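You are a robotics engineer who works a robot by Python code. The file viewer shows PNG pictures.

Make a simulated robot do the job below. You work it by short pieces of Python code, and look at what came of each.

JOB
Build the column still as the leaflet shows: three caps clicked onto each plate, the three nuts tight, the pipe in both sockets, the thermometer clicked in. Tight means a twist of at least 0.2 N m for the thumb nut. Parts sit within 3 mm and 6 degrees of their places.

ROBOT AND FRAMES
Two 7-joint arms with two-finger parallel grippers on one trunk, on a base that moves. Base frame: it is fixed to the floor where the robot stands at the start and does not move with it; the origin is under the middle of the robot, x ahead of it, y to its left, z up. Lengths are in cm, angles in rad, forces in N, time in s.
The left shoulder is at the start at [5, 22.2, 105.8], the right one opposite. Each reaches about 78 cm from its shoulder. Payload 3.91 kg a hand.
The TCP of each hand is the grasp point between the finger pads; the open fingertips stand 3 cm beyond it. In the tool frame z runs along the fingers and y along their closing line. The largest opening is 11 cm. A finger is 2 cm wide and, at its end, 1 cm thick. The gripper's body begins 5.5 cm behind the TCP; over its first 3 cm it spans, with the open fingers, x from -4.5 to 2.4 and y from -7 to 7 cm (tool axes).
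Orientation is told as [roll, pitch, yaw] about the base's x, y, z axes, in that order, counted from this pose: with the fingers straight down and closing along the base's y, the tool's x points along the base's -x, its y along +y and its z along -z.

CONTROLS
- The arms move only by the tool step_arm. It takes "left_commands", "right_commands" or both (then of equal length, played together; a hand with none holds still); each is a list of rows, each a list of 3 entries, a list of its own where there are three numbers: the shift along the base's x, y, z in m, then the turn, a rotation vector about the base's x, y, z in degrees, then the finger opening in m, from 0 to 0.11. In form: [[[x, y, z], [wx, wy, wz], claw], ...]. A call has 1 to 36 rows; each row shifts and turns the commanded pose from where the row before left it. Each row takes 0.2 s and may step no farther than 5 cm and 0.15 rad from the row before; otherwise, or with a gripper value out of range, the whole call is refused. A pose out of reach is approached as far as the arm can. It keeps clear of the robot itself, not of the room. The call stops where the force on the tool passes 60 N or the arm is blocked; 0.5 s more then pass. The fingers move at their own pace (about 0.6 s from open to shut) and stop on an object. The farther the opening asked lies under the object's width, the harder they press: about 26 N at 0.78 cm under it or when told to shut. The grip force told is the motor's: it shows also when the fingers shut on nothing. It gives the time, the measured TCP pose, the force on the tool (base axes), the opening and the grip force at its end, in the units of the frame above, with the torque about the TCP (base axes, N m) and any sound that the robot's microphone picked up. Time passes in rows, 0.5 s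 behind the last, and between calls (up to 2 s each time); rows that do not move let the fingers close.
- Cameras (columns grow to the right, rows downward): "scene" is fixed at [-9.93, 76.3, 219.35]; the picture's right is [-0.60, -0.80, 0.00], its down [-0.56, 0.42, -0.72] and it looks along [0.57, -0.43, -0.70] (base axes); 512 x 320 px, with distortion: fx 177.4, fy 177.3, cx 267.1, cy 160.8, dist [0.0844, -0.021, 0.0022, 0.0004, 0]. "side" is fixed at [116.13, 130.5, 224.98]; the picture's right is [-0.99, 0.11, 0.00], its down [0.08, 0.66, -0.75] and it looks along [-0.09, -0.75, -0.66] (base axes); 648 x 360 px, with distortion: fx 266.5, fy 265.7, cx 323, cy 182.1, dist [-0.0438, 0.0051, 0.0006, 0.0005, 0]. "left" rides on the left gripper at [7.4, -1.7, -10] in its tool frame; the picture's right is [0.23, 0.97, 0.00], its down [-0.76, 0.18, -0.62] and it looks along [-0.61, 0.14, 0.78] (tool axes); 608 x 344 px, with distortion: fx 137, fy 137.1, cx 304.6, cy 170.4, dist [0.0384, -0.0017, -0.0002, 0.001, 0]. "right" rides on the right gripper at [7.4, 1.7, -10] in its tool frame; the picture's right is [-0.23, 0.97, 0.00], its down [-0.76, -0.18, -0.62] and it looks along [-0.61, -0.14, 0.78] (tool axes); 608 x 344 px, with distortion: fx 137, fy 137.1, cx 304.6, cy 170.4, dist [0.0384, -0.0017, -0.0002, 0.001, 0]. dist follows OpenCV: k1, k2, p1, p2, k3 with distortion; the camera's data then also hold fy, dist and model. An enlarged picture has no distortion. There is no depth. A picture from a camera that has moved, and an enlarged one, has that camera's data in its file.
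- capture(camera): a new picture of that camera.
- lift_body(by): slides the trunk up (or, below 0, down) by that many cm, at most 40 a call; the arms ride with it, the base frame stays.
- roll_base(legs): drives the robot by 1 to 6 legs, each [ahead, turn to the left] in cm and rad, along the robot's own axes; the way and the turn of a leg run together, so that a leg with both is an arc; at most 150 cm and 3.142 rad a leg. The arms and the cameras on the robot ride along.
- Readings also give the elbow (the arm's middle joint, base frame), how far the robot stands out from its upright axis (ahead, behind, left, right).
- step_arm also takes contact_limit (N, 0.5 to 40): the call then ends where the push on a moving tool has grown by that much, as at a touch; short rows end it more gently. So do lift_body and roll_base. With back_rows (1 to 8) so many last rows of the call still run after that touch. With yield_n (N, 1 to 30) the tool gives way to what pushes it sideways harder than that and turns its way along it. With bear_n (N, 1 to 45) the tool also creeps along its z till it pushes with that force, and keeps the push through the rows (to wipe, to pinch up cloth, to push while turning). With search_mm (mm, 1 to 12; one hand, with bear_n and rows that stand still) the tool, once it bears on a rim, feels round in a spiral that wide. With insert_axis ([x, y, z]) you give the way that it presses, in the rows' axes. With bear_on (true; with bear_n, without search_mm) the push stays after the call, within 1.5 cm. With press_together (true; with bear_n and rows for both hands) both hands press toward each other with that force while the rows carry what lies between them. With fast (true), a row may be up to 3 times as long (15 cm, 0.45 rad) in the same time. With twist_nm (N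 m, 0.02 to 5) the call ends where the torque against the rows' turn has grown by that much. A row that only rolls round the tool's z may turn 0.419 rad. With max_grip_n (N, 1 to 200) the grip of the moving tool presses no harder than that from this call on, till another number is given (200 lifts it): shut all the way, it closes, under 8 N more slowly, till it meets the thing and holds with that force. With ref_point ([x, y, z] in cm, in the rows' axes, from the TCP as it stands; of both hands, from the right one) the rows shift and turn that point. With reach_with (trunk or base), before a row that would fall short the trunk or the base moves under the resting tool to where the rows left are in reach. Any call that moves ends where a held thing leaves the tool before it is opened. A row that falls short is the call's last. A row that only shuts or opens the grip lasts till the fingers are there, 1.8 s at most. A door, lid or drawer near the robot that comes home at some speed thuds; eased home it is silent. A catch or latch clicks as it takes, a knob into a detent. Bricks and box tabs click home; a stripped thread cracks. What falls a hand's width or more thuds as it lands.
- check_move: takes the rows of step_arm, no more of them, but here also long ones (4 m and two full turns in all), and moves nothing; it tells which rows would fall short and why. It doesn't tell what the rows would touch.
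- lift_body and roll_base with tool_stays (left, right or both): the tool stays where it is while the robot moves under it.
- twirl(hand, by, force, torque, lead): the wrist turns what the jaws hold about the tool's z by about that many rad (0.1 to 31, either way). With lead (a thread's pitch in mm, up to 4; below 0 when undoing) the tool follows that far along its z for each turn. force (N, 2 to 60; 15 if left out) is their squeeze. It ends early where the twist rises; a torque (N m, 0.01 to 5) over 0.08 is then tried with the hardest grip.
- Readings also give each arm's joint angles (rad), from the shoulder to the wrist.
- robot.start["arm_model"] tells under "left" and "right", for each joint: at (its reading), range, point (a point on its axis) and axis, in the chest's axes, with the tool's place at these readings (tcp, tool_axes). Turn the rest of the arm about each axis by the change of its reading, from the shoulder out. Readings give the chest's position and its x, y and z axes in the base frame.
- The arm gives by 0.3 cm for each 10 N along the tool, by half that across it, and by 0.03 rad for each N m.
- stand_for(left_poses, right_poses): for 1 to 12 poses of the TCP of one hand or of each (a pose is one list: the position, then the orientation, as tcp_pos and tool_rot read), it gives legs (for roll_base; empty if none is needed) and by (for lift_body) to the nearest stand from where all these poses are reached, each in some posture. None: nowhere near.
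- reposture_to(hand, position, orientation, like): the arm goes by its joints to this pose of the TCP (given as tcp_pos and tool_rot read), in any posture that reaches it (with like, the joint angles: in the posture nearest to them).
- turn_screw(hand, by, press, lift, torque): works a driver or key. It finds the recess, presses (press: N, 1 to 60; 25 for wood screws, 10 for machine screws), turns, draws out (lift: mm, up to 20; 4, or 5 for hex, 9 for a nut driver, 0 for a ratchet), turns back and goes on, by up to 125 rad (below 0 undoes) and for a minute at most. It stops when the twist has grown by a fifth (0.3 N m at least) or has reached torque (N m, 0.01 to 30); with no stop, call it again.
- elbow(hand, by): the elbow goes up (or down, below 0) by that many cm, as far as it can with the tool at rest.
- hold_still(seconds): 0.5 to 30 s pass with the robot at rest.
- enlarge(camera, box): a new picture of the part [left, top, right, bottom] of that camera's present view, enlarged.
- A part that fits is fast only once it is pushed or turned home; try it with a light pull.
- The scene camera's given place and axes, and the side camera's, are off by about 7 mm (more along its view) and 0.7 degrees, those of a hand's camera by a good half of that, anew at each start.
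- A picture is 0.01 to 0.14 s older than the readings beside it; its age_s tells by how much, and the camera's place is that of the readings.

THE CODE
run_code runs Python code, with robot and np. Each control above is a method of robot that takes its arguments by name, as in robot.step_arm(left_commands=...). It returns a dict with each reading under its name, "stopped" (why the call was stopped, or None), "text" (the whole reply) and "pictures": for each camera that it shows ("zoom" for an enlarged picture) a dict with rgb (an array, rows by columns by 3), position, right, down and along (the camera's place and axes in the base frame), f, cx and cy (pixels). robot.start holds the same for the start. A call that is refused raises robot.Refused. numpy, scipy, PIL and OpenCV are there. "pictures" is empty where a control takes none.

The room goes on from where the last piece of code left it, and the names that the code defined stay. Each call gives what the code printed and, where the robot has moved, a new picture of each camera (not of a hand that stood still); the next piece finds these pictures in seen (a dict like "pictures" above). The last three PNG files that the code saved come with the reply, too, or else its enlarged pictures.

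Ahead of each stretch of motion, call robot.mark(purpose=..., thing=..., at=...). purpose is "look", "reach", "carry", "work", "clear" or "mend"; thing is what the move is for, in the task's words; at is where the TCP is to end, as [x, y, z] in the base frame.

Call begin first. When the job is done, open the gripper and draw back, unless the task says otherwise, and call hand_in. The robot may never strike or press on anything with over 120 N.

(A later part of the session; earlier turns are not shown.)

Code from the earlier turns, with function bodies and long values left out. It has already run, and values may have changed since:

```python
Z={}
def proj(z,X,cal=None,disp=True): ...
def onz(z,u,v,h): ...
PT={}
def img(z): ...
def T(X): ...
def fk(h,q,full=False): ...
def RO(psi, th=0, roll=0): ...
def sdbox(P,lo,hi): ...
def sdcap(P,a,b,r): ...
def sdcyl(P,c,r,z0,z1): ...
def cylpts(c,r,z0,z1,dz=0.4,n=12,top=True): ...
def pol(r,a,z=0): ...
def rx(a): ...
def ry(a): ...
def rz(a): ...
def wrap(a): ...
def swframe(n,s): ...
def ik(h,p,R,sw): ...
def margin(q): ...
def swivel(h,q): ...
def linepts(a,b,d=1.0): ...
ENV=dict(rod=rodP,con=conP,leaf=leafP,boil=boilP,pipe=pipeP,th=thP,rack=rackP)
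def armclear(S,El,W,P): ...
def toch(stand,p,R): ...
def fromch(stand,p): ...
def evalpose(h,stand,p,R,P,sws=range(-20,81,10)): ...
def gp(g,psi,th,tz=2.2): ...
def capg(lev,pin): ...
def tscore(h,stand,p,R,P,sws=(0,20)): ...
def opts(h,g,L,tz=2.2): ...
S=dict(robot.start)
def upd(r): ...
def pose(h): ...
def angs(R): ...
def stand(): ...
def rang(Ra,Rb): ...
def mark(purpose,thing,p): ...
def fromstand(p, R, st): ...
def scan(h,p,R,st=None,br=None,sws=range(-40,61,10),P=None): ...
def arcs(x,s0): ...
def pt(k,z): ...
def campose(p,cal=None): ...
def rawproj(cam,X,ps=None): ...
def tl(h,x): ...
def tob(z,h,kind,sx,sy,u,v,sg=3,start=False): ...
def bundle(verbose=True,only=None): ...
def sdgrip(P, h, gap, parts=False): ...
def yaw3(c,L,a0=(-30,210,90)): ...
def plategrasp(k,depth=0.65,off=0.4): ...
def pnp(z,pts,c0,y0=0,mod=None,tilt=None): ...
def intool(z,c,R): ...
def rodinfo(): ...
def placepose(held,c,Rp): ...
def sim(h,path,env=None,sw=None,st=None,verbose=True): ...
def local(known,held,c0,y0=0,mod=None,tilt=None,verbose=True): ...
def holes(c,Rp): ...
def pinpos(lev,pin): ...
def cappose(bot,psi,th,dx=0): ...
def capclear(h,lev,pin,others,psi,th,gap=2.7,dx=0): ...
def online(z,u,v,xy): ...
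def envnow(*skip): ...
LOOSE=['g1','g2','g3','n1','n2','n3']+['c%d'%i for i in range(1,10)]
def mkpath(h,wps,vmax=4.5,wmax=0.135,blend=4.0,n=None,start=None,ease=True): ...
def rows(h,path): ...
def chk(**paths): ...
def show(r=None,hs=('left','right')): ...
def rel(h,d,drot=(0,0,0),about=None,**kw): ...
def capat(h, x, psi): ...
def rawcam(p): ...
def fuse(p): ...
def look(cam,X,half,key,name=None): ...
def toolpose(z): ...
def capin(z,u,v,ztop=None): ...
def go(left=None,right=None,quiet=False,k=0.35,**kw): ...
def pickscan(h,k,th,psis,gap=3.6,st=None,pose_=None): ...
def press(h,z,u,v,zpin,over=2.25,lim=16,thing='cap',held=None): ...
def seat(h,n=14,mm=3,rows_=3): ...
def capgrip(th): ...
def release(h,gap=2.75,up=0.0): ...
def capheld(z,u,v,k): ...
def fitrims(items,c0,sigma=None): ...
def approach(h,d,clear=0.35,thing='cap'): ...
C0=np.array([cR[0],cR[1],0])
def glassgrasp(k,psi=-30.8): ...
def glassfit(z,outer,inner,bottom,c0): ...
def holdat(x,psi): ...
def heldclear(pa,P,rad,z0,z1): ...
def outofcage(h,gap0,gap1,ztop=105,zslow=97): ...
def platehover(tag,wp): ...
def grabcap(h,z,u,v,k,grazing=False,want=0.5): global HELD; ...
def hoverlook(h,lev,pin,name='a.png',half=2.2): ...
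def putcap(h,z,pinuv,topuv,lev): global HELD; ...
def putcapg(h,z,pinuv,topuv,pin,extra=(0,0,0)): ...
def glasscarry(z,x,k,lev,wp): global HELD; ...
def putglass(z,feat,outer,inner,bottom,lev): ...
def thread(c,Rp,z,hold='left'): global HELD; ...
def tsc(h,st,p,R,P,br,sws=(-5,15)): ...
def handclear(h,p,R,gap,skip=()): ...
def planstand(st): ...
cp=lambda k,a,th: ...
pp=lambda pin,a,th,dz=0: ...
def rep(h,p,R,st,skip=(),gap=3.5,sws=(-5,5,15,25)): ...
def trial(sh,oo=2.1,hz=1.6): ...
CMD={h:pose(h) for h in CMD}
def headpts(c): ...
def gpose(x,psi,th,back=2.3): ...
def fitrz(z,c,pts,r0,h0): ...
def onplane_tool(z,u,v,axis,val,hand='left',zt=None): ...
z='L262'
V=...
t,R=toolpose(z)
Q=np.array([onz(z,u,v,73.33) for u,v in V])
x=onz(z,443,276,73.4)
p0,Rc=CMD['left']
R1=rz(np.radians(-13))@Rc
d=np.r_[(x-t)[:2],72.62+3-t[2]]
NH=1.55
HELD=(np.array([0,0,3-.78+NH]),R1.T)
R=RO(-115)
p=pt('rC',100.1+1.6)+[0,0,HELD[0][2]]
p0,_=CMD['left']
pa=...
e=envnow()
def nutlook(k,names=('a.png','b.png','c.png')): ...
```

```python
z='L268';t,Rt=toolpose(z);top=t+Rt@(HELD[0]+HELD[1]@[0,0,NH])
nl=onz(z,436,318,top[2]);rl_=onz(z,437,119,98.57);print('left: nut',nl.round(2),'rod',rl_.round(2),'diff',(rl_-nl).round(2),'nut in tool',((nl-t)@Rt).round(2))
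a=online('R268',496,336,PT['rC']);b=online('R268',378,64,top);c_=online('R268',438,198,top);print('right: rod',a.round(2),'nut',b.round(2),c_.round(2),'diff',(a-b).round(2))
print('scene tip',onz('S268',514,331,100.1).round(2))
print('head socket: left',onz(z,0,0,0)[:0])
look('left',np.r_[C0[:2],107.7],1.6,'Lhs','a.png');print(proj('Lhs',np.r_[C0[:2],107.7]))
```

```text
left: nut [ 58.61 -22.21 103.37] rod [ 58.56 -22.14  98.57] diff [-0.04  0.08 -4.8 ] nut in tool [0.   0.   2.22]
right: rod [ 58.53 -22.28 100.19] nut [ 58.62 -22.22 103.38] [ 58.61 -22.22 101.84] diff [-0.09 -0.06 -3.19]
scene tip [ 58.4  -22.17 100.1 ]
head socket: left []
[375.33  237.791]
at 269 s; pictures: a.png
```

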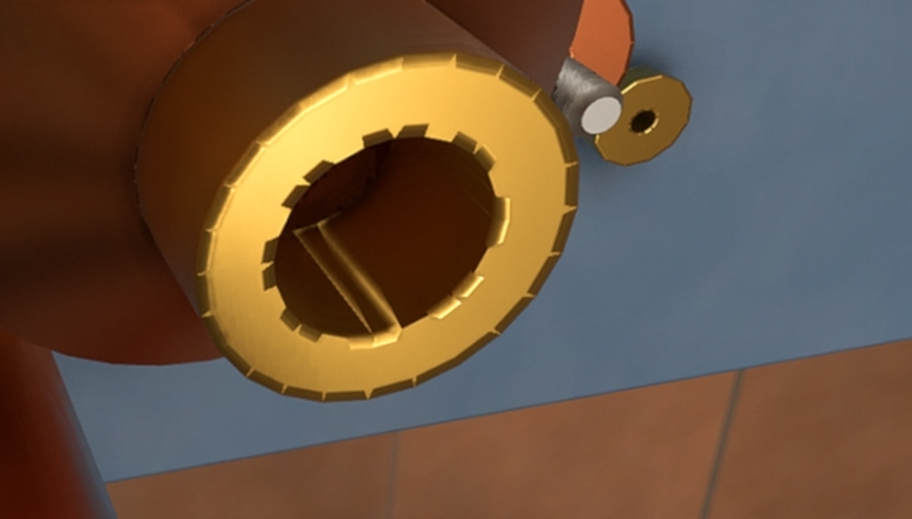

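```python
p0,R=CMD['left'];d=np.array([-.07,.02,0]);zb=101.83
pa=[(p0+d*.7-[0,0,.6],R,0),(p0+d-[0,0,1.2],R,0)]+[(p0+d-[0,0,s],R,0) for s in(1.45,1.65,1.8,1.95,2.1,2.25,2.4,2.6,2.8,3.0,3.2)]
mark('work','thumb nut',p0+d-[0,0,3.2]);r=go(left=pa,contact_limit=4);nutlook('rC',('a.png','b.png',None))
```

```text
off [ 0.04 -0.04  0.41] [ 0.   0.3 -0.3] t 272.1 stopped: stopped in row 13 (left hand): the force on the tool changed by as much as was asked; the commanded pose now lies on the row's line, as far along as the tool got {'stops so far': 2, 'stopped in row 13 (left hand)': "the force on the tool changed by as much as was asked; the commanded pose now lies on the row's line, as far along as the tool got"} trunk 105.5
  left [ 58.43 -22.24 102.72] [-115.2    0.1   -0.3] gap 2.44 grip 26.0 F [ 0.4 -0.4  1.1] M [-0.03  0.01 -0.16] sw 18 q [ 2.09  0.25 -1.5   1.89  2.12 -1.59  0.02]
L272 tip [424. 256.] nut top [431. 274.] bottom [433. 185.]
R272 tip [491. 347.] nut top [478. 307.] bottom [532. 425.]
S272 tip [514. 329.] nut top [511. 318.] bottom [506. 356.]
model bottom [ 58.53 -22.17  98.98] tip [ 58.44 -22.24 100.08]
at 272 s; pictures: scene, left, side, a.png, b.png
```

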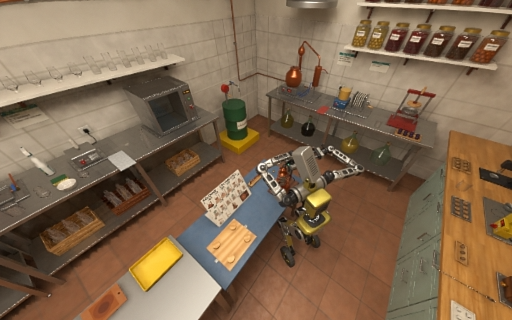

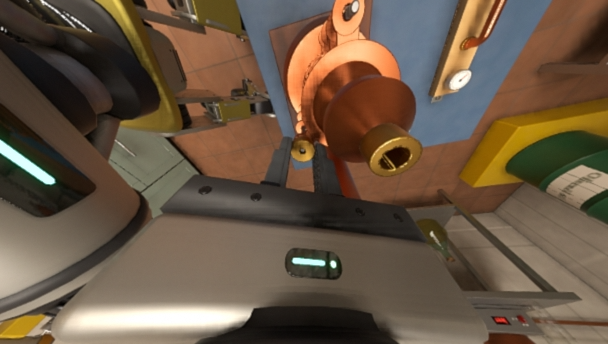

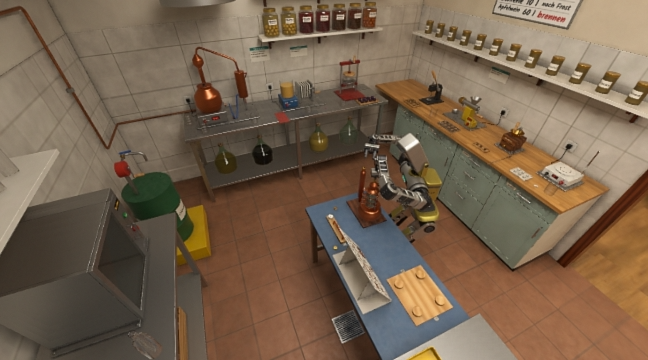

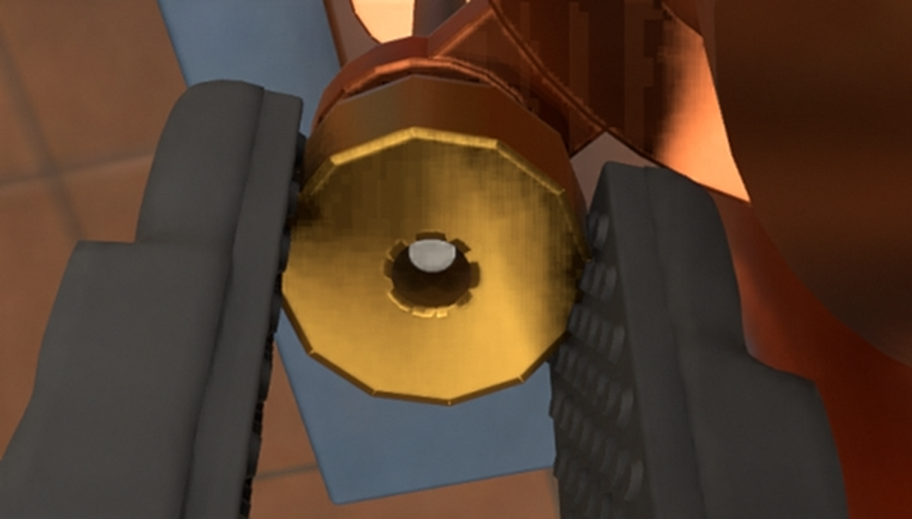

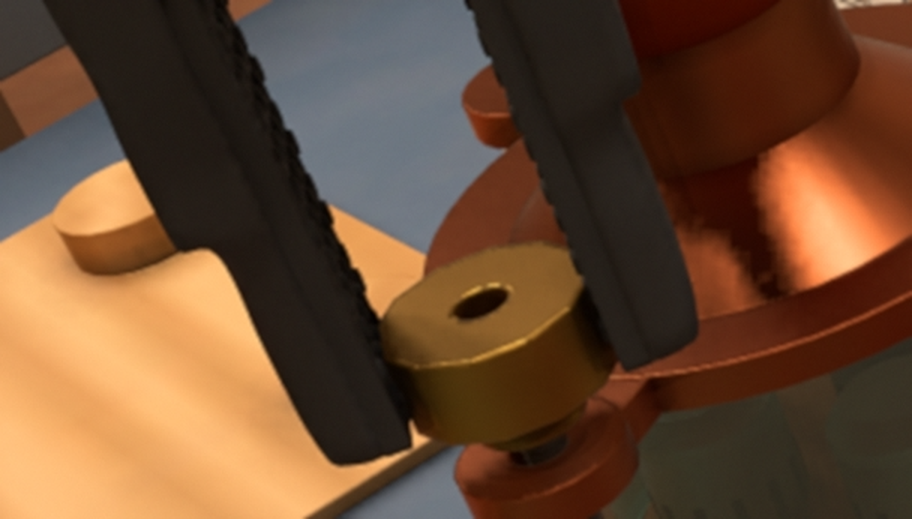

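```python
def sdgrip(P,h,gap,parts=False):
    s=-1 if h=='left' else 1; g=gap/2
    Q=P.copy();Q[...,1]=np.abs(Q[...,1])
    D=dict(tip=sdbox(Q,(-1,g,0.1),(1,g+1.0,3)),fing=sdbox(Q,(-1.0,g,-5.5),(1.0,g+1.42,0.15)),body=sdbox(P,(-2.4,-5.5,-10.3),(2.4,5.5,-5.4)),side=sdbox(P,(-4.5,-2.0,-10),(-2,2.0,-5.8)),
      wr=sdcyl(P,(0,0),3.6,-17,-10.3),w2=np.linalg.norm(P-np.array([0,0,-19.]),axis=-1)-5.0,cam=np.linalg.norm(P-np.array([7.9,1.8*s,-11]),axis=-1)-2.0,arm=sdcap(P,(3,.7*s,-13.3),(7.5,1.7*s,-11.7),1.0))
    return D if parts else np.min(list(D.values()),0)
p0,R=CMD['left'];P=np.vstack([ENV['headon'],ENV['con']])
for a in(-85,-90,-95,-100,-150,-200,-205,-210,-215):
    D=sdgrip((P-np.r_[p0[:2],102.3])@RO(a),'left',3.1,True);print(a,{k:round(float(v.min()),2) for k,v in D.items() if v.min()<2.5})
def turnrows(p,R,deg,n,gap,pitch=0.1):
    return [(p+[0,0,pitch*deg/360*(i+1)/n],rz(np.radians(deg*(i+1)/n))@R,gap) for i in range(n)]
pa=turnrows(p0,R,-88,6,0)
if chk(left=pa):
    r=go(left=pa,twist_nm=0.4);nutlook('rC',('a.png','b.png',None))
```

```text
-85 {'tip': 0.73, 'fing': 0.15, 'body': -0.05}
-90 {'tip': 0.73, 'fing': 0.25, 'body': -0.05}
-95 {'tip': 0.73, 'fing': 0.32, 'body': -0.05}
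-100 {'tip': 0.73, 'fing': 0.51, 'body': 0.34}
-150 {'tip': 1.05, 'fing': 2.43}
-200 {'tip': 0.73, 'fing': 0.53, 'body': 0.43}
-205 {'tip': 0.73, 'fing': 0.38, 'body': 0.02}
-210 {'tip': 0.73, 'fing': 0.25, 'body': -0.05}
-215 {'tip': 0.73, 'fing': 0.13, 'body': -0.05}
every row is in reach
off [-0.03  0.04  0.  ] [0.1 0.  0.4] t 273.8 stopped: None {'stops so far': 2} trunk 105.2
  left [ 58.4 -22.2 102.7] [157.2   0.1  -0.4] gap 2.45 grip 26.0 F [-1.   2.  -2.4] M [0.08 0.08 0.07] sw 6 q [ 1.93  0.22 -1.34  1.89  2.01 -1.74 -1.43]
L273 tip [429. 252.] nut top [431. 274.] bottom [433. 185.]
R273 tip [493. 349.] nut top [482. 313.] bottom [536. 431.]
S273 tip [514. 329.] nut top [515. 317.] bottom [509. 354.]
model bottom [ 58.49 -22.27  98.98] tip [ 58.44 -22.24 100.08]
at 274 s; pictures: scene, left, side, a.png, b.png
```

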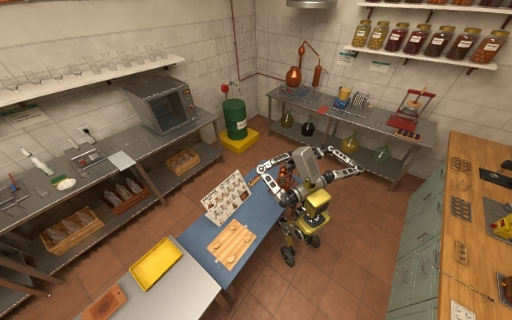

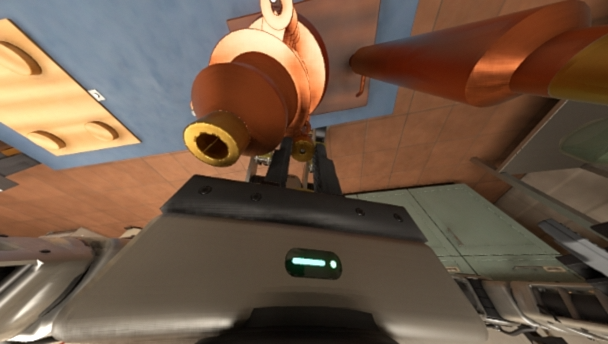

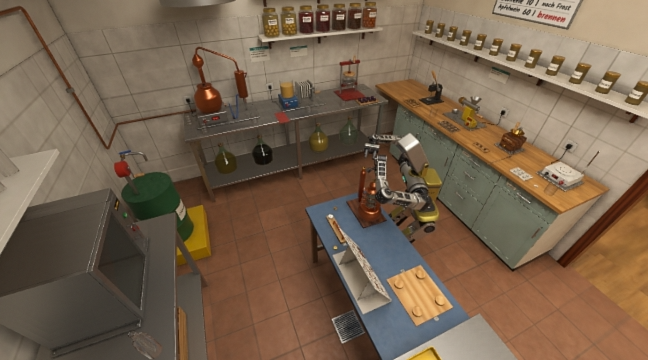

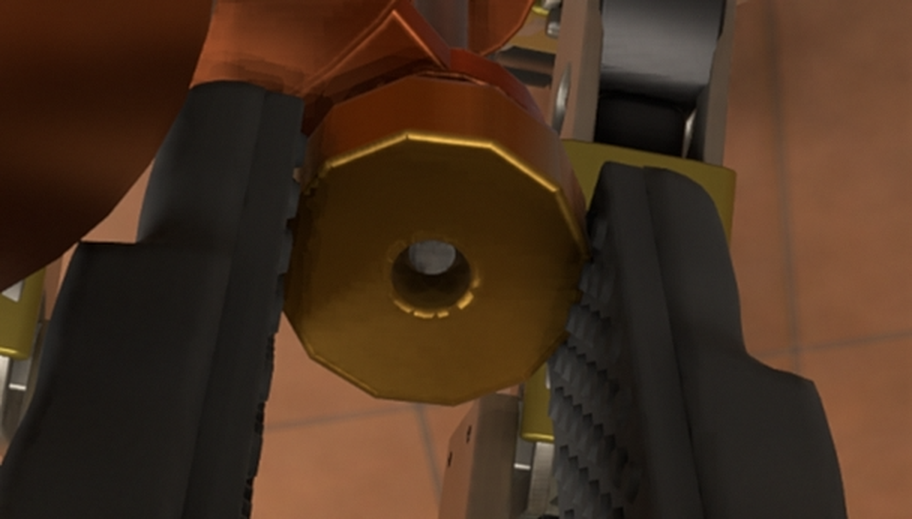

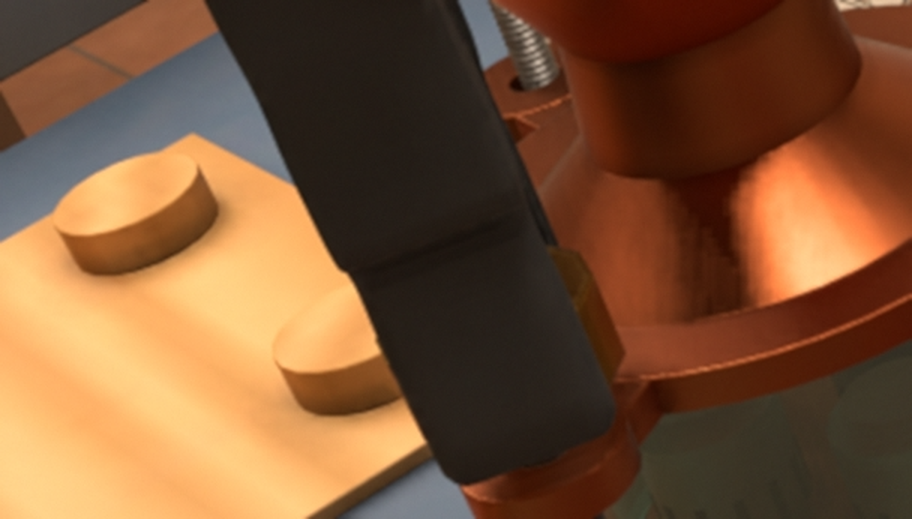

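```python
NUT=dict(p=CMD['left'][0].copy(),turned=88.0,pitch=0.1)
NUT['p'][:2]=[58.43,-22.24];NUT['p'][2]+=0.1
def stroke(a0,deg=110,nf=5,tw=0.25,gap=3.15,quiet=True,**kw):
    """open, roll back to a0, close, roll clockwise by deg"""
    pc,Rc=CMD['left'];cur=angs(Rc)[0];back=(a0-cur)%360;nb=int(np.ceil(back/23.5));p=NUT['p'].copy();R1=RO(a0)
    pa=[(pc,Rc,gap)]+turnrows(pc,Rc,back,nb,gap,0)+[(p,R1,gap),(p,R1,0)]+turnrows(p,R1,-deg,nf,0,NUT['pitch'])
    r=go(left=pa,twist_nm=tw,quiet=True,**kw);m,M=pose('left');did=(a0-angs(M)[0])%360;NUT['turned']+=did;NUT['p'][2]-=NUT['pitch']*did/360
    print('t',r['time_s'],'did %.0f total %.0f'%(did,NUT['turned']),m.round(2),'gap',S['left_finger_gap'],'F',T(S['left_wrist_force']).round(1),'M',T(S['left_wrist_torque']).round(2),r['stopped'],r.get('heard'))
    return r
for i in range(3):
    r=stroke(-97,108)
    if r['stopped'] or np.linalg.norm(S['left_wrist_force'])>7: break
nutlook('rC',('a.png','b.png','c.png'))
```

```text
t 277.5 did 108 total 196 [ 58.4  -22.14 102.8 ] gap 2.61 F [-1.8  2.5  0. ] M [0.15 0.05 0.02] None None
t 281.4 did 108 total 304 [ 58.43 -22.16 102.8 ] gap 2.42 F [ 0.2  0.9 -0.1] M [-0.05  0.    0.01] None None
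t 285.1 did 108 total 412 [ 58.3  -22.22 102.75] gap 2.58 F [-2.6  5.6  0.8] M [0.01 0.09 0.02] None None
L285 tip [435. 252.] nut top [432. 280.] bottom [434. 193.]
R285 tip [483. 354.] nut top [464. 317.] bottom [520. 440.]
S285 tip [514. 329.] nut top [515. 319.] bottom [510. 356.]
model bottom [ 58.43 -22.22  98.99] tip [ 58.44 -22.24 100.08]
at 285 s; pictures: scene, side, a.png, b.png, c.png
```

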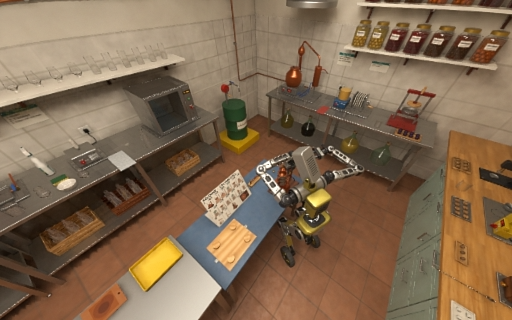

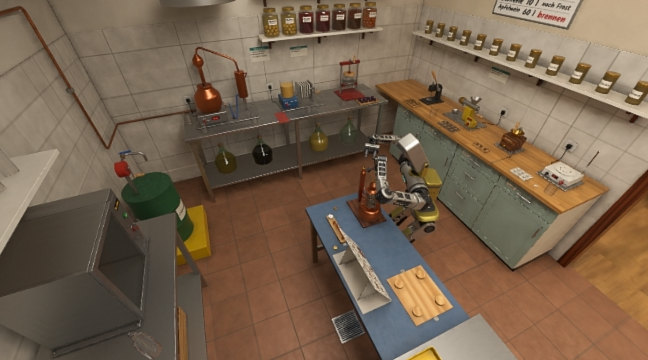

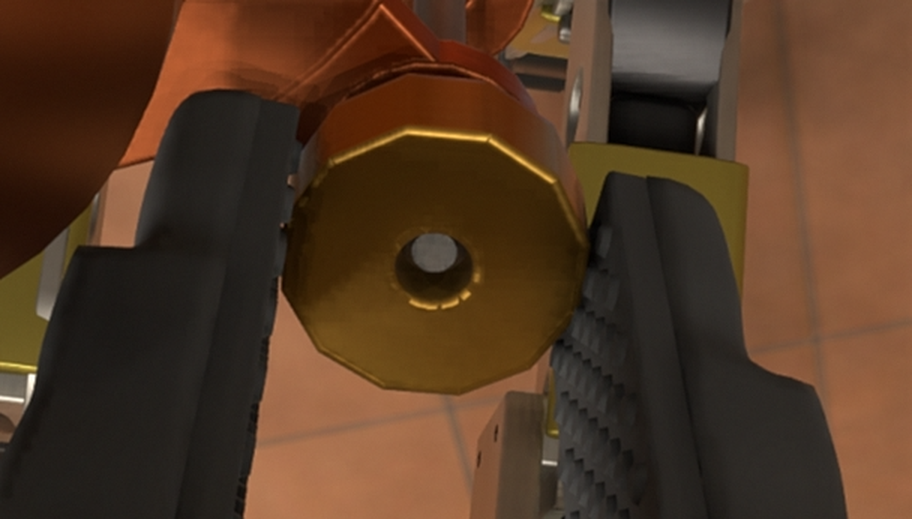

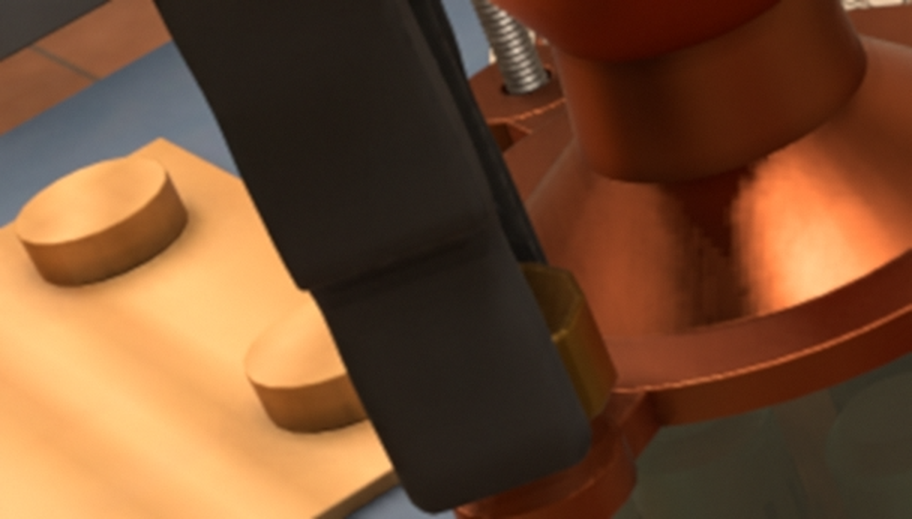

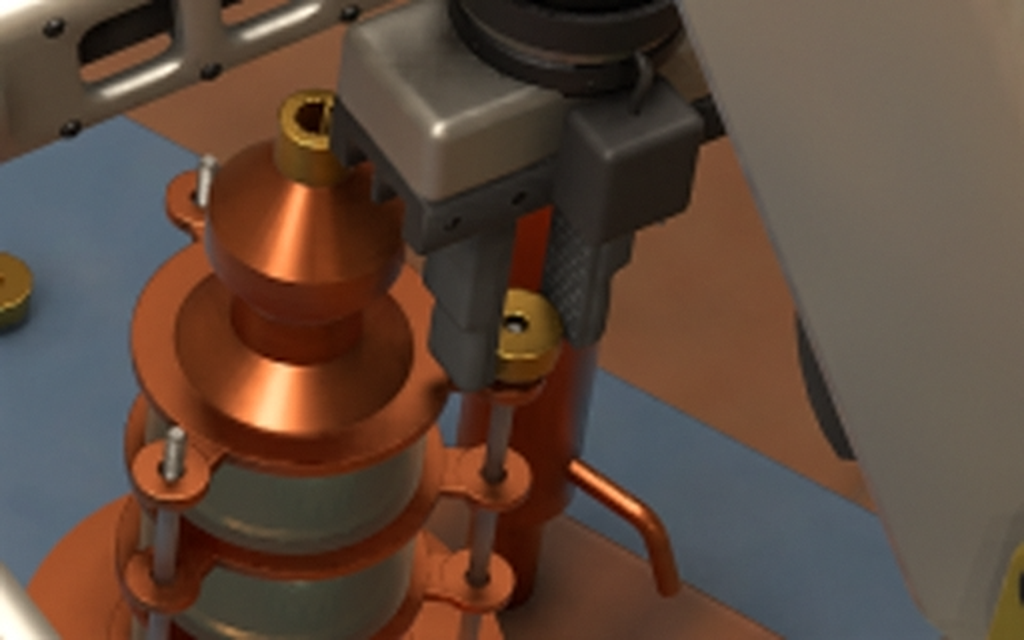

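```python
look('left',np.r_[C0[:2],107.7],1.6,'Lhs2','a.png');print(proj('Lhs2',np.r_[C0[:2],107.7]))
look('right',C0+[0,0,102.5],7,'R285b');Z['R285b']['up']=2;img('R285b').save('b.png')
look('left',pt('rA',99),1.6,'LrA','c.png');print(proj('LrA',pt('rA',98.57)),proj('LrA',pt('rA',100.1)))
print('before: socket',onz('Lhs',388,232,107.72).round(2))
```

```text
[458.053 291.142]
[436.548  75.077] [364.108 -25.463]
before: socket [ 63.76 -19.24 107.72]
at 285 s; pictures: a.png, b.png, c.png
```

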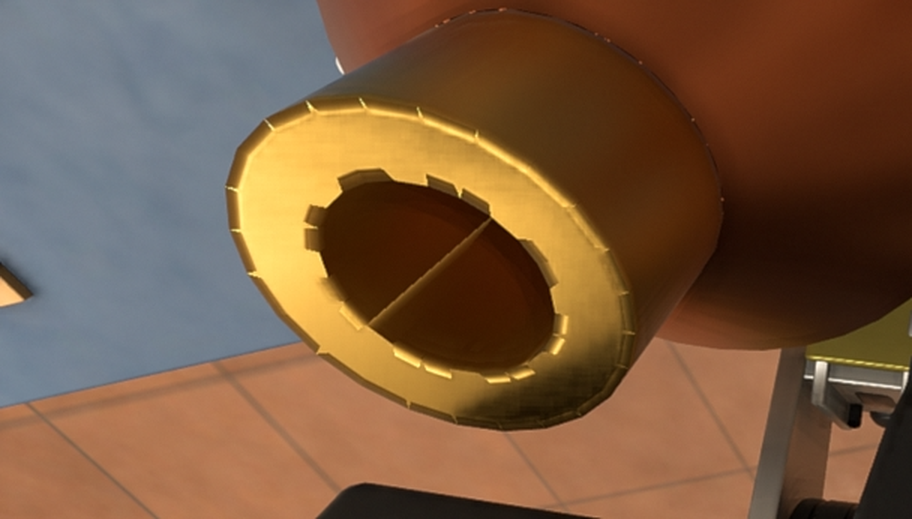

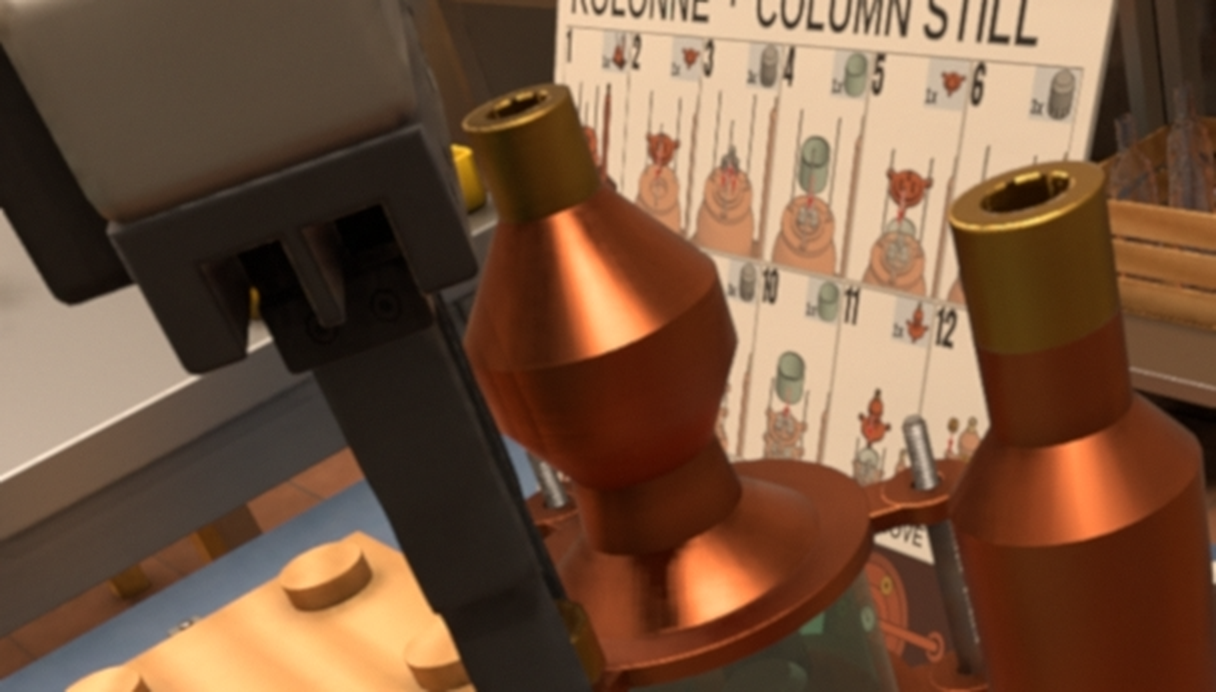

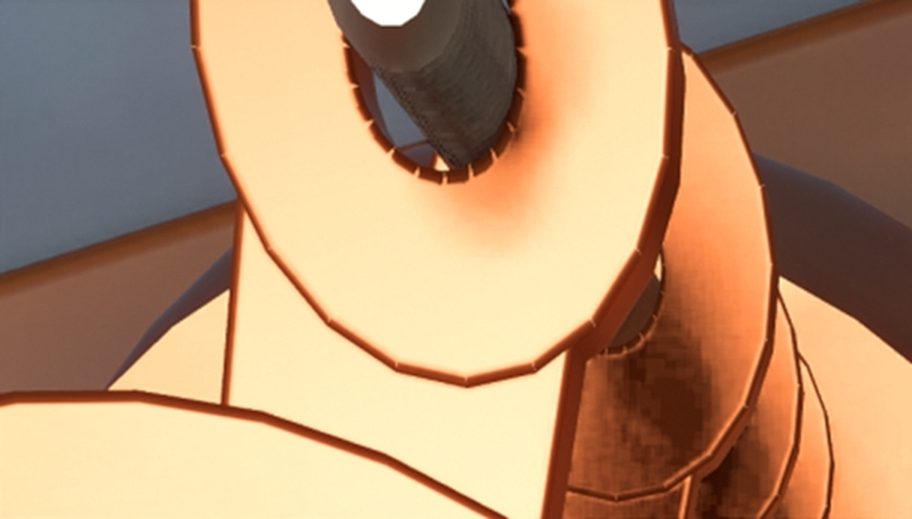

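```python
print('socket now',onz('Lhs2',440,275,107.72).round(2),C0.round(2))
def stroke(a0,deg=96,nf=5,tw=0.15,gap=3.1,hold=2.2,h='left',**kw):
    pc,Rc=CMD[h];cur=angs(Rc)[0];back=(a0-cur)%360;nb=int(np.ceil(back/23.9));p=NUT['p'].copy();R1=RO(a0)
    pa=[(pc,Rc,gap)]+turnrows(pc,Rc,back,nb,gap,0)+[(p,R1,gap),(p,R1,hold)]+turnrows(p,R1,-deg,nf,hold,NUT['pitch'])
    r=go(**{h:pa},twist_nm=tw,quiet=True,**kw);m,M=pose(h);did=(a0-angs(M)[0]+90)%360-90;NUT['turned']+=did;NUT['p'][2]-=NUT['pitch']*did/360
    print('t',r['time_s'],'did %.0f total %.0f'%(did,NUT['turned']),m.round(2),'gap',S[h+'_finger_gap'],'grip',S[h+'_grip_force'],'F',T(S[h+'_wrist_force']).round(1),'M',T(S[h+'_wrist_torque']).round(2),r['stopped'],r.get('heard'))
    return r
NUT['p'][:2]=[58.39,-22.19]
for i in range(6):
    r=stroke(-103,95,nf=4)
    if r['stopped'] or np.linalg.norm(S['left_wrist_force'])>8: break
nutlook('rC',('a.png','b.png','c.png'))
```

```text
socket now [ 63.82 -19.26 107.72] [ 63.69 -19.28   0.  ]
t 289.4 did 95 total 507 [ 58.51 -22.11 102.68] gap 2.62 grip 13.1 F [-0.6  3.7  1.9] M [ 0.04 -0.    0.  ] None None
t 293.1 did 95 total 603 [ 58.51 -22.11 102.68] gap 2.58 grip 12.5 F [-1.9  2.   1.9] M [0.04 0.06 0.04] None None
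t 296.4 did 95 total 698 [ 58.47 -22.2  102.66] gap 2.45 grip 8.3 F [-0.7  2.2  0.4] M [0.01 0.04 0.03] None None
t 299.8 did 95 total 793 [ 58.39 -22.21 102.51] gap 2.47 grip 7.3 F [-0.4 -0.2 -0.1] M [0.05 0.05 0.01] None None
t 303.3 did 95 total 888 [ 58.39 -22.22 102.56] gap 2.47 grip 8.1 F [-1.1  2.1  1.6] M [-0.02  0.02  0.03] None None
t 306.8 did 95 total 983 [ 58.35 -22.21 102.53] gap 2.47 grip 8.2 F [-1.5  2.6  2.5] M [0.03 0.03 0.02] None None
L306 tip [431. 248.] nut top [432. 268.] bottom [434. 181.]
R306 tip [477. 355.] nut top [464. 331.] bottom [521. 454.]
S306 tip [514. 329.] nut top [516. 322.] bottom [510. 359.]
model bottom [ 58.43 -22.25  98.84] tip [ 58.44 -22.24 100.08]
at 307 s; pictures: scene, left, side, a.png, b.png, c.png
```

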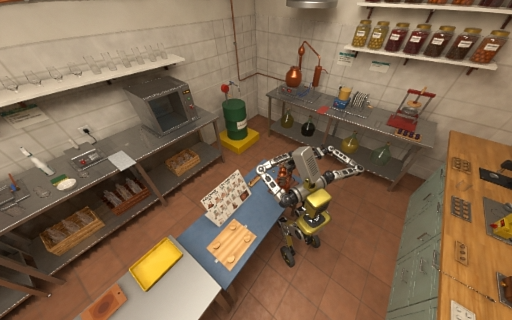

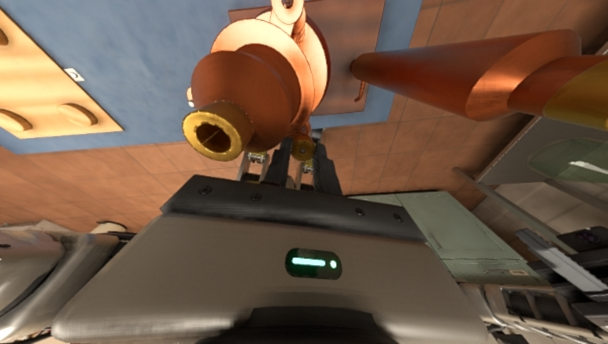

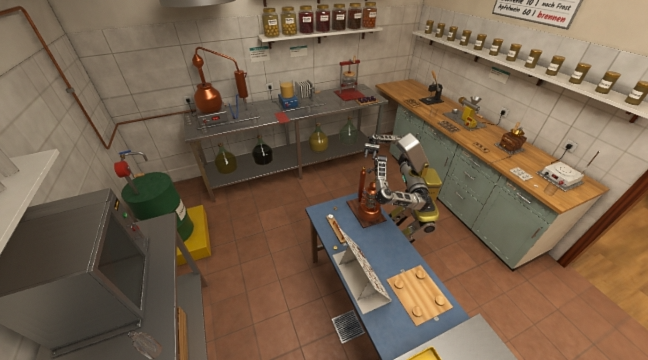

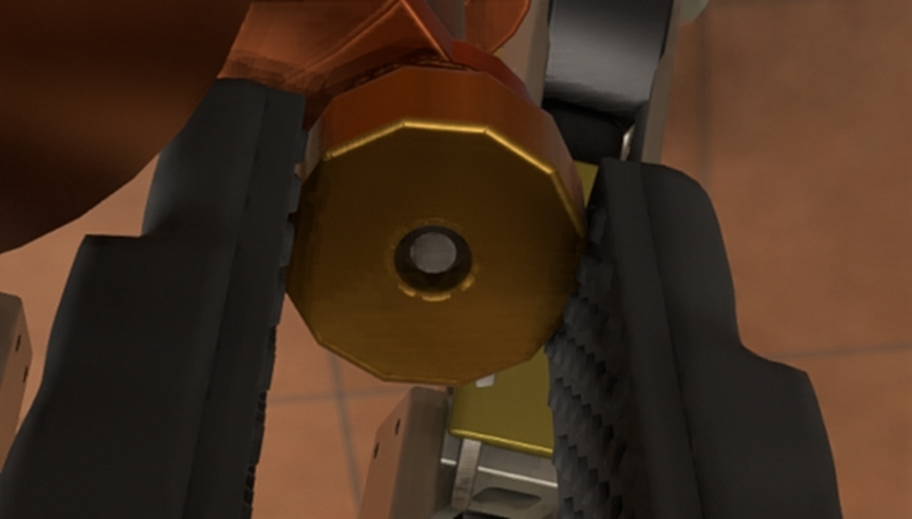

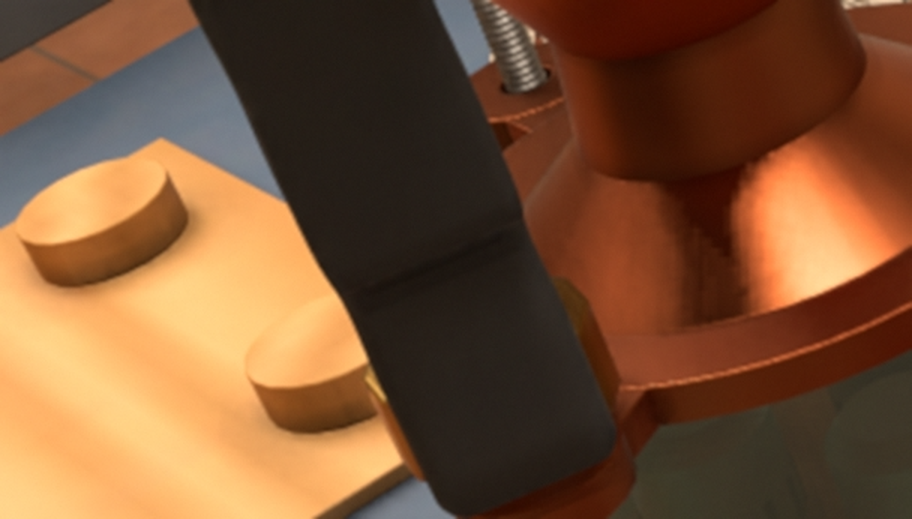

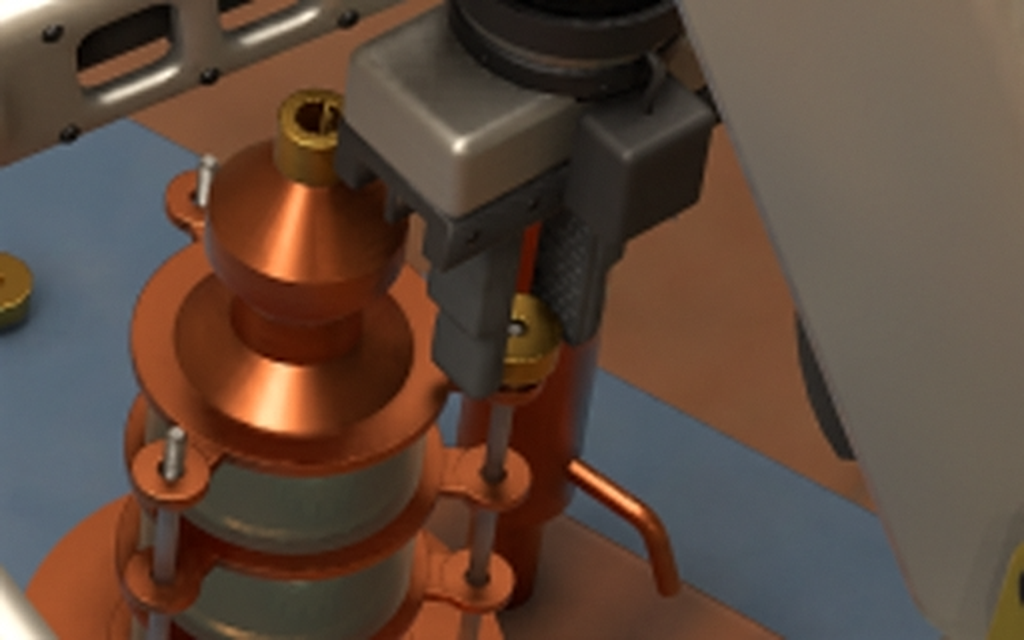

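```python
NUT['p'][:2]=[58.37,-22.17]
for i in range(7):
    r=stroke(-103,93,nf=4,hold=2.15)
    if r['stopped'] or np.linalg.norm(S['left_wrist_force'])>8 or T(S['left_wrist_torque'])[2]>0.12: break
nutlook('rC',('a.png','b.png','c.png'))
```

```text
t 310.4 did 93 total 1076 [ 58.28 -22.27 102.52] gap 2.46 grip 12.0 F [-1.7  2.2  3. ] M [-0.02  0.03  0.03] None None
t 313.6 did 93 total 1169 [ 58.49 -22.13 102.35] gap 2.46 grip 9.1 F [ 2.3  1.9 -0.5] M [ 0.01 -0.08  0.02] None None
t 317.0 did 93 total 1262 [ 58.49 -22.12 102.31] gap 2.46 grip 9.6 F [ 2.8  1.8 -0.1] M [ 0.1  -0.04  0.01] None None
t 320.4 did 93 total 1355 [ 58.32 -22.22 102.51] gap 2.46 grip 9.5 F [-0.1  2.8  3.8] M [0.05 0.04 0.01] None None
t 323.9 did 93 total 1448 [ 58.37 -22.18 102.28] gap 2.46 grip 9.5 F [2.9 1.1 1.6] M [0.03 0.   0.05] None None
t 327.0 did 93 total 1541 [ 58.32 -22.21 102.28] gap 2.46 grip 9.8 F [-1.9  3.1  0.2] M [0.03 0.03 0.05] None None
t 330.3 did 93 total 1634 [ 58.46 -22.19 102.18] gap 2.46 grip 9.4 F [1.8 2.2 0.3] M [-0.01 -0.02  0.06] None None
L330 tip [429. 280.] nut top [431. 256.] bottom [433. 164.]
R330 tip [478. 342.] nut top [494. 344.] bottom [548. 459.]
S330 tip [514. 329.] nut top [509. 328.] bottom [503. 365.]
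model bottom [ 58.62 -22.27  98.43] tip [ 58.44 -22.24 100.08]
at 330 s; pictures: scene, left, side, a.png, b.png, c.png
```

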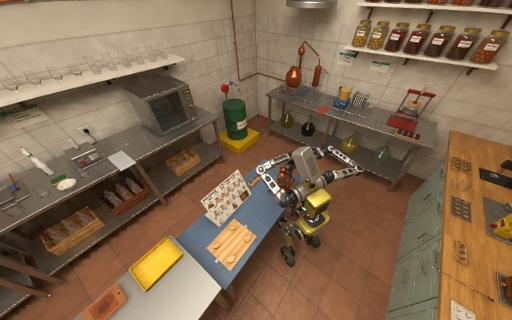

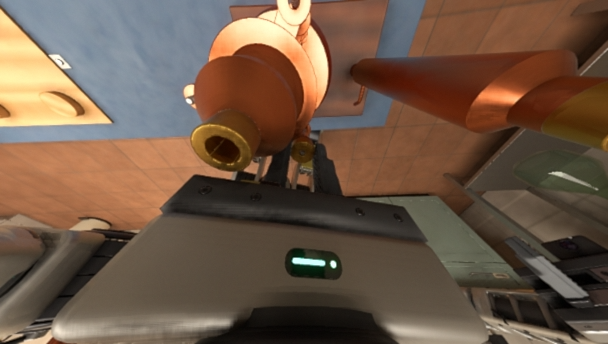

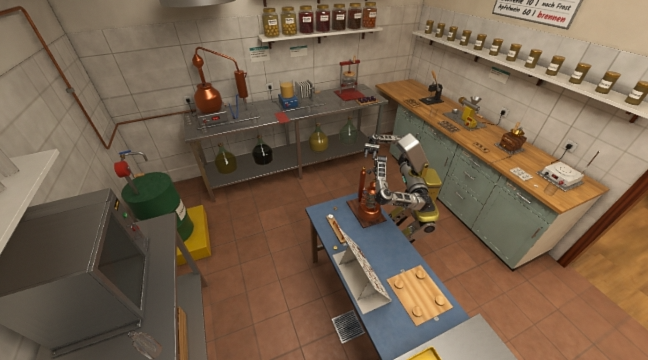

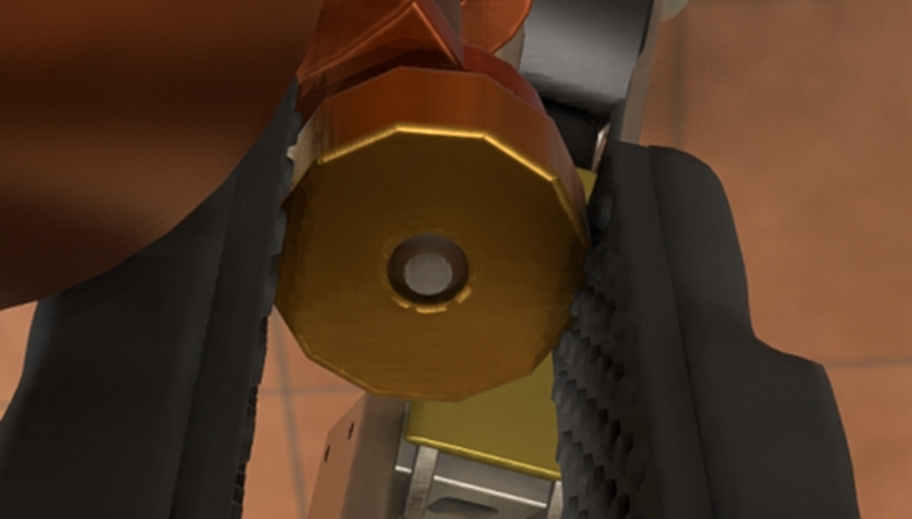

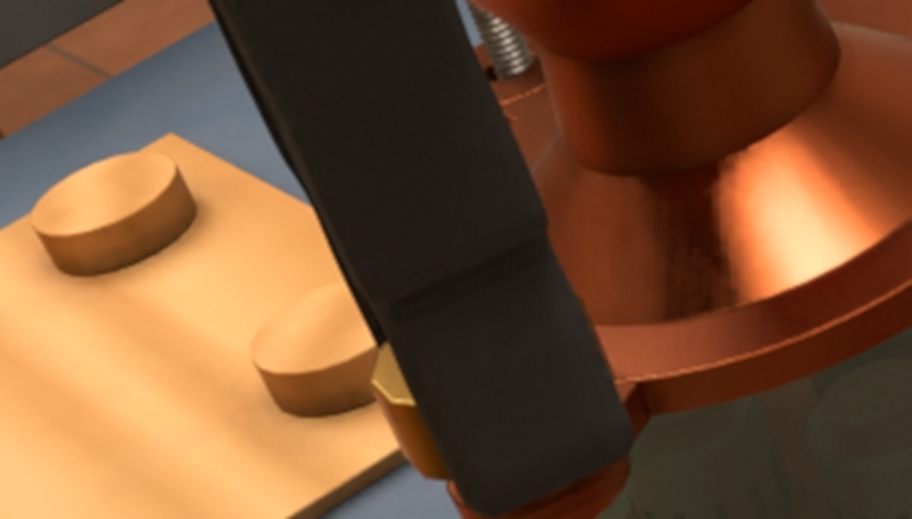

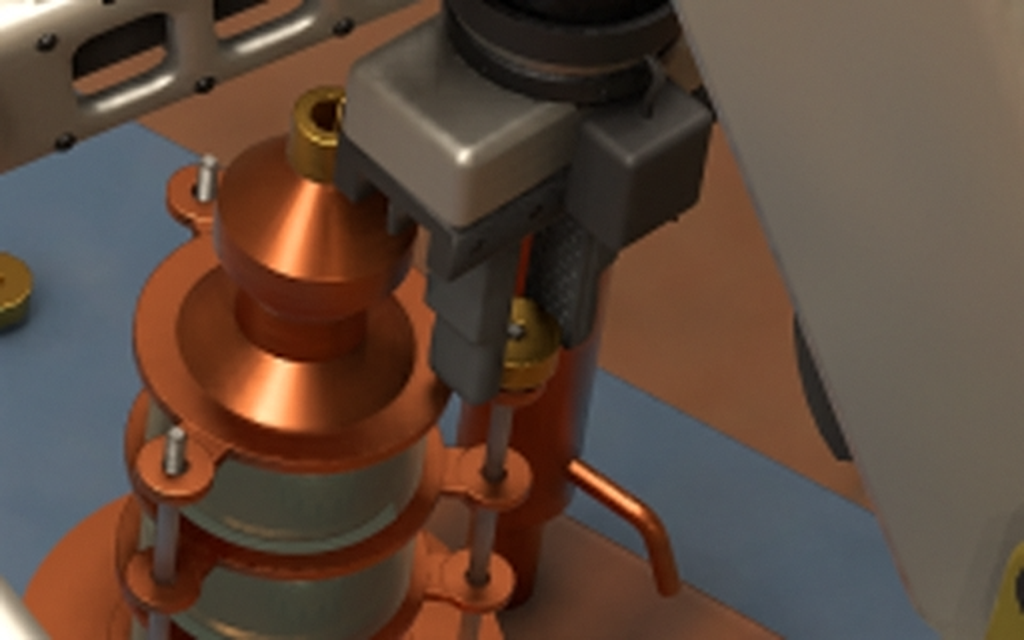

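```python
look('left',np.r_[C0[:2],107.7],1.6,'Lhs3','a.png');print(proj('Lhs3',np.r_[C0[:2],107.7]))
look('right',C0+[0,0,102.5],7,'R330b');Z['R330b']['up']=2;img('R330b').save('b.png')
look('side',C0+[0,0,100],6,'D330','c.png')
```

```text
[446.021 299.463]
at 330 s; pictures: a.png, b.png, c.png
```

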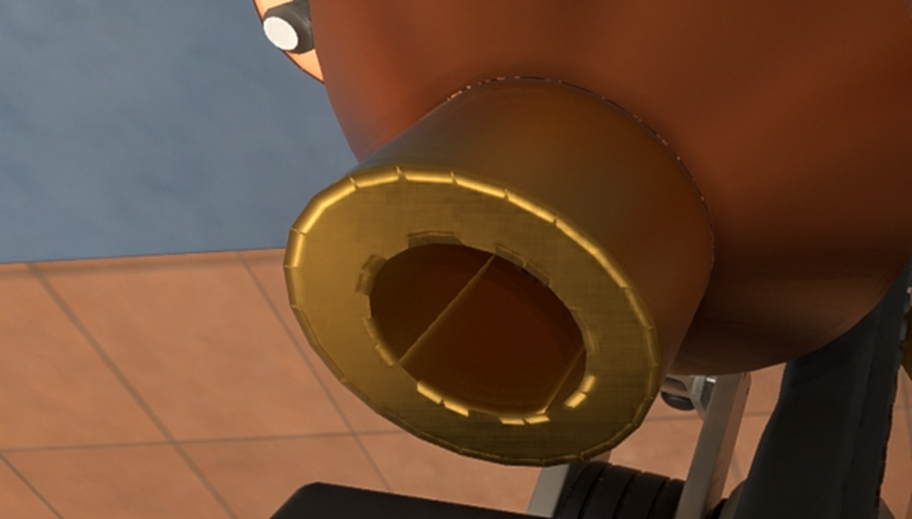

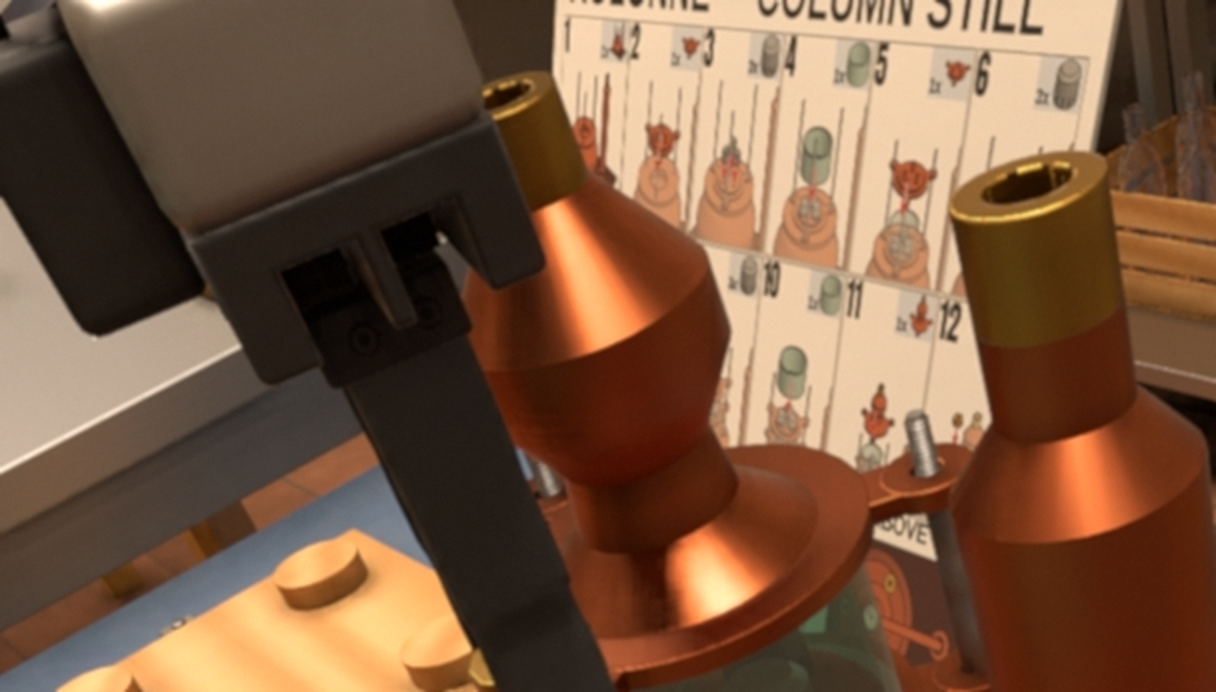

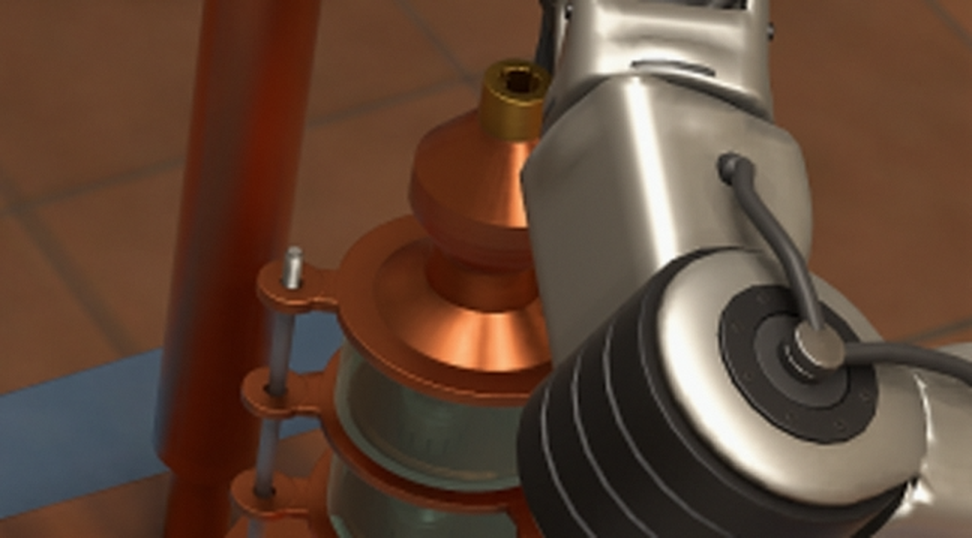

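```python
import cv2
def headshift(ref='S306',box=(205,150,330,320),name=None):
    n='S%d'%S['time_s']+'h';look('scene',pt('rC',101.2),3,n,name)
    A=np.array(img(ref)).astype(np.float32);Bm=np.array(img(n)).astype(np.float32);x0,y0,x1,y1=box
    m=cv2.matchTemplate(Bm[y0-30:y1+30,x0-30:x1+30],A[y0:y1,x0:x1],cv2.TM_CCOEFF_NORMED);j,i=np.unravel_index(m.argmax(),m.shape)
    sx=(m[j,i-1]-m[j,i+1])/(2*(m[j,i-1]-2*m[j,i]+m[j,i+1]));sy=(m[j-1,i]-m[j+1,i])/(2*(m[j-1,i]-2*m[j,i]+m[j+1,i]))
    return np.round([i-30+sx,j-30+sy,m.max()],2)
print(img('S306').size,'now',headshift())
mark('mend','thumb nut',CMD['left'][0]);p0,R=CMD['left']
r=go(left=turnrows(p0,R,90,5,2.15));NUT['turned']-=90;print(headshift(name='c.png'))
```

```text
(1024, 640) now [ 8.92 -3.41  0.96]
off [ 0.05  0.03 -0.19] [-0.  -0.2  0.4] t 331.7 stopped: None {'stops so far': 2} trunk 105.2
  left [ 58.42 -22.14 102.2 ] [-105.6   -0.1    0.2] gap 2.46 grip 9.6 F [1.6 2.4 0.6] M [ 0.02 -0.06 -0.03] sw 21 q [ 2.14  0.26 -1.55  1.9   2.14 -1.55  0.17]
[ 9.79 -0.22  0.86]
at 332 s; pictures: scene, left, side, c.png
```

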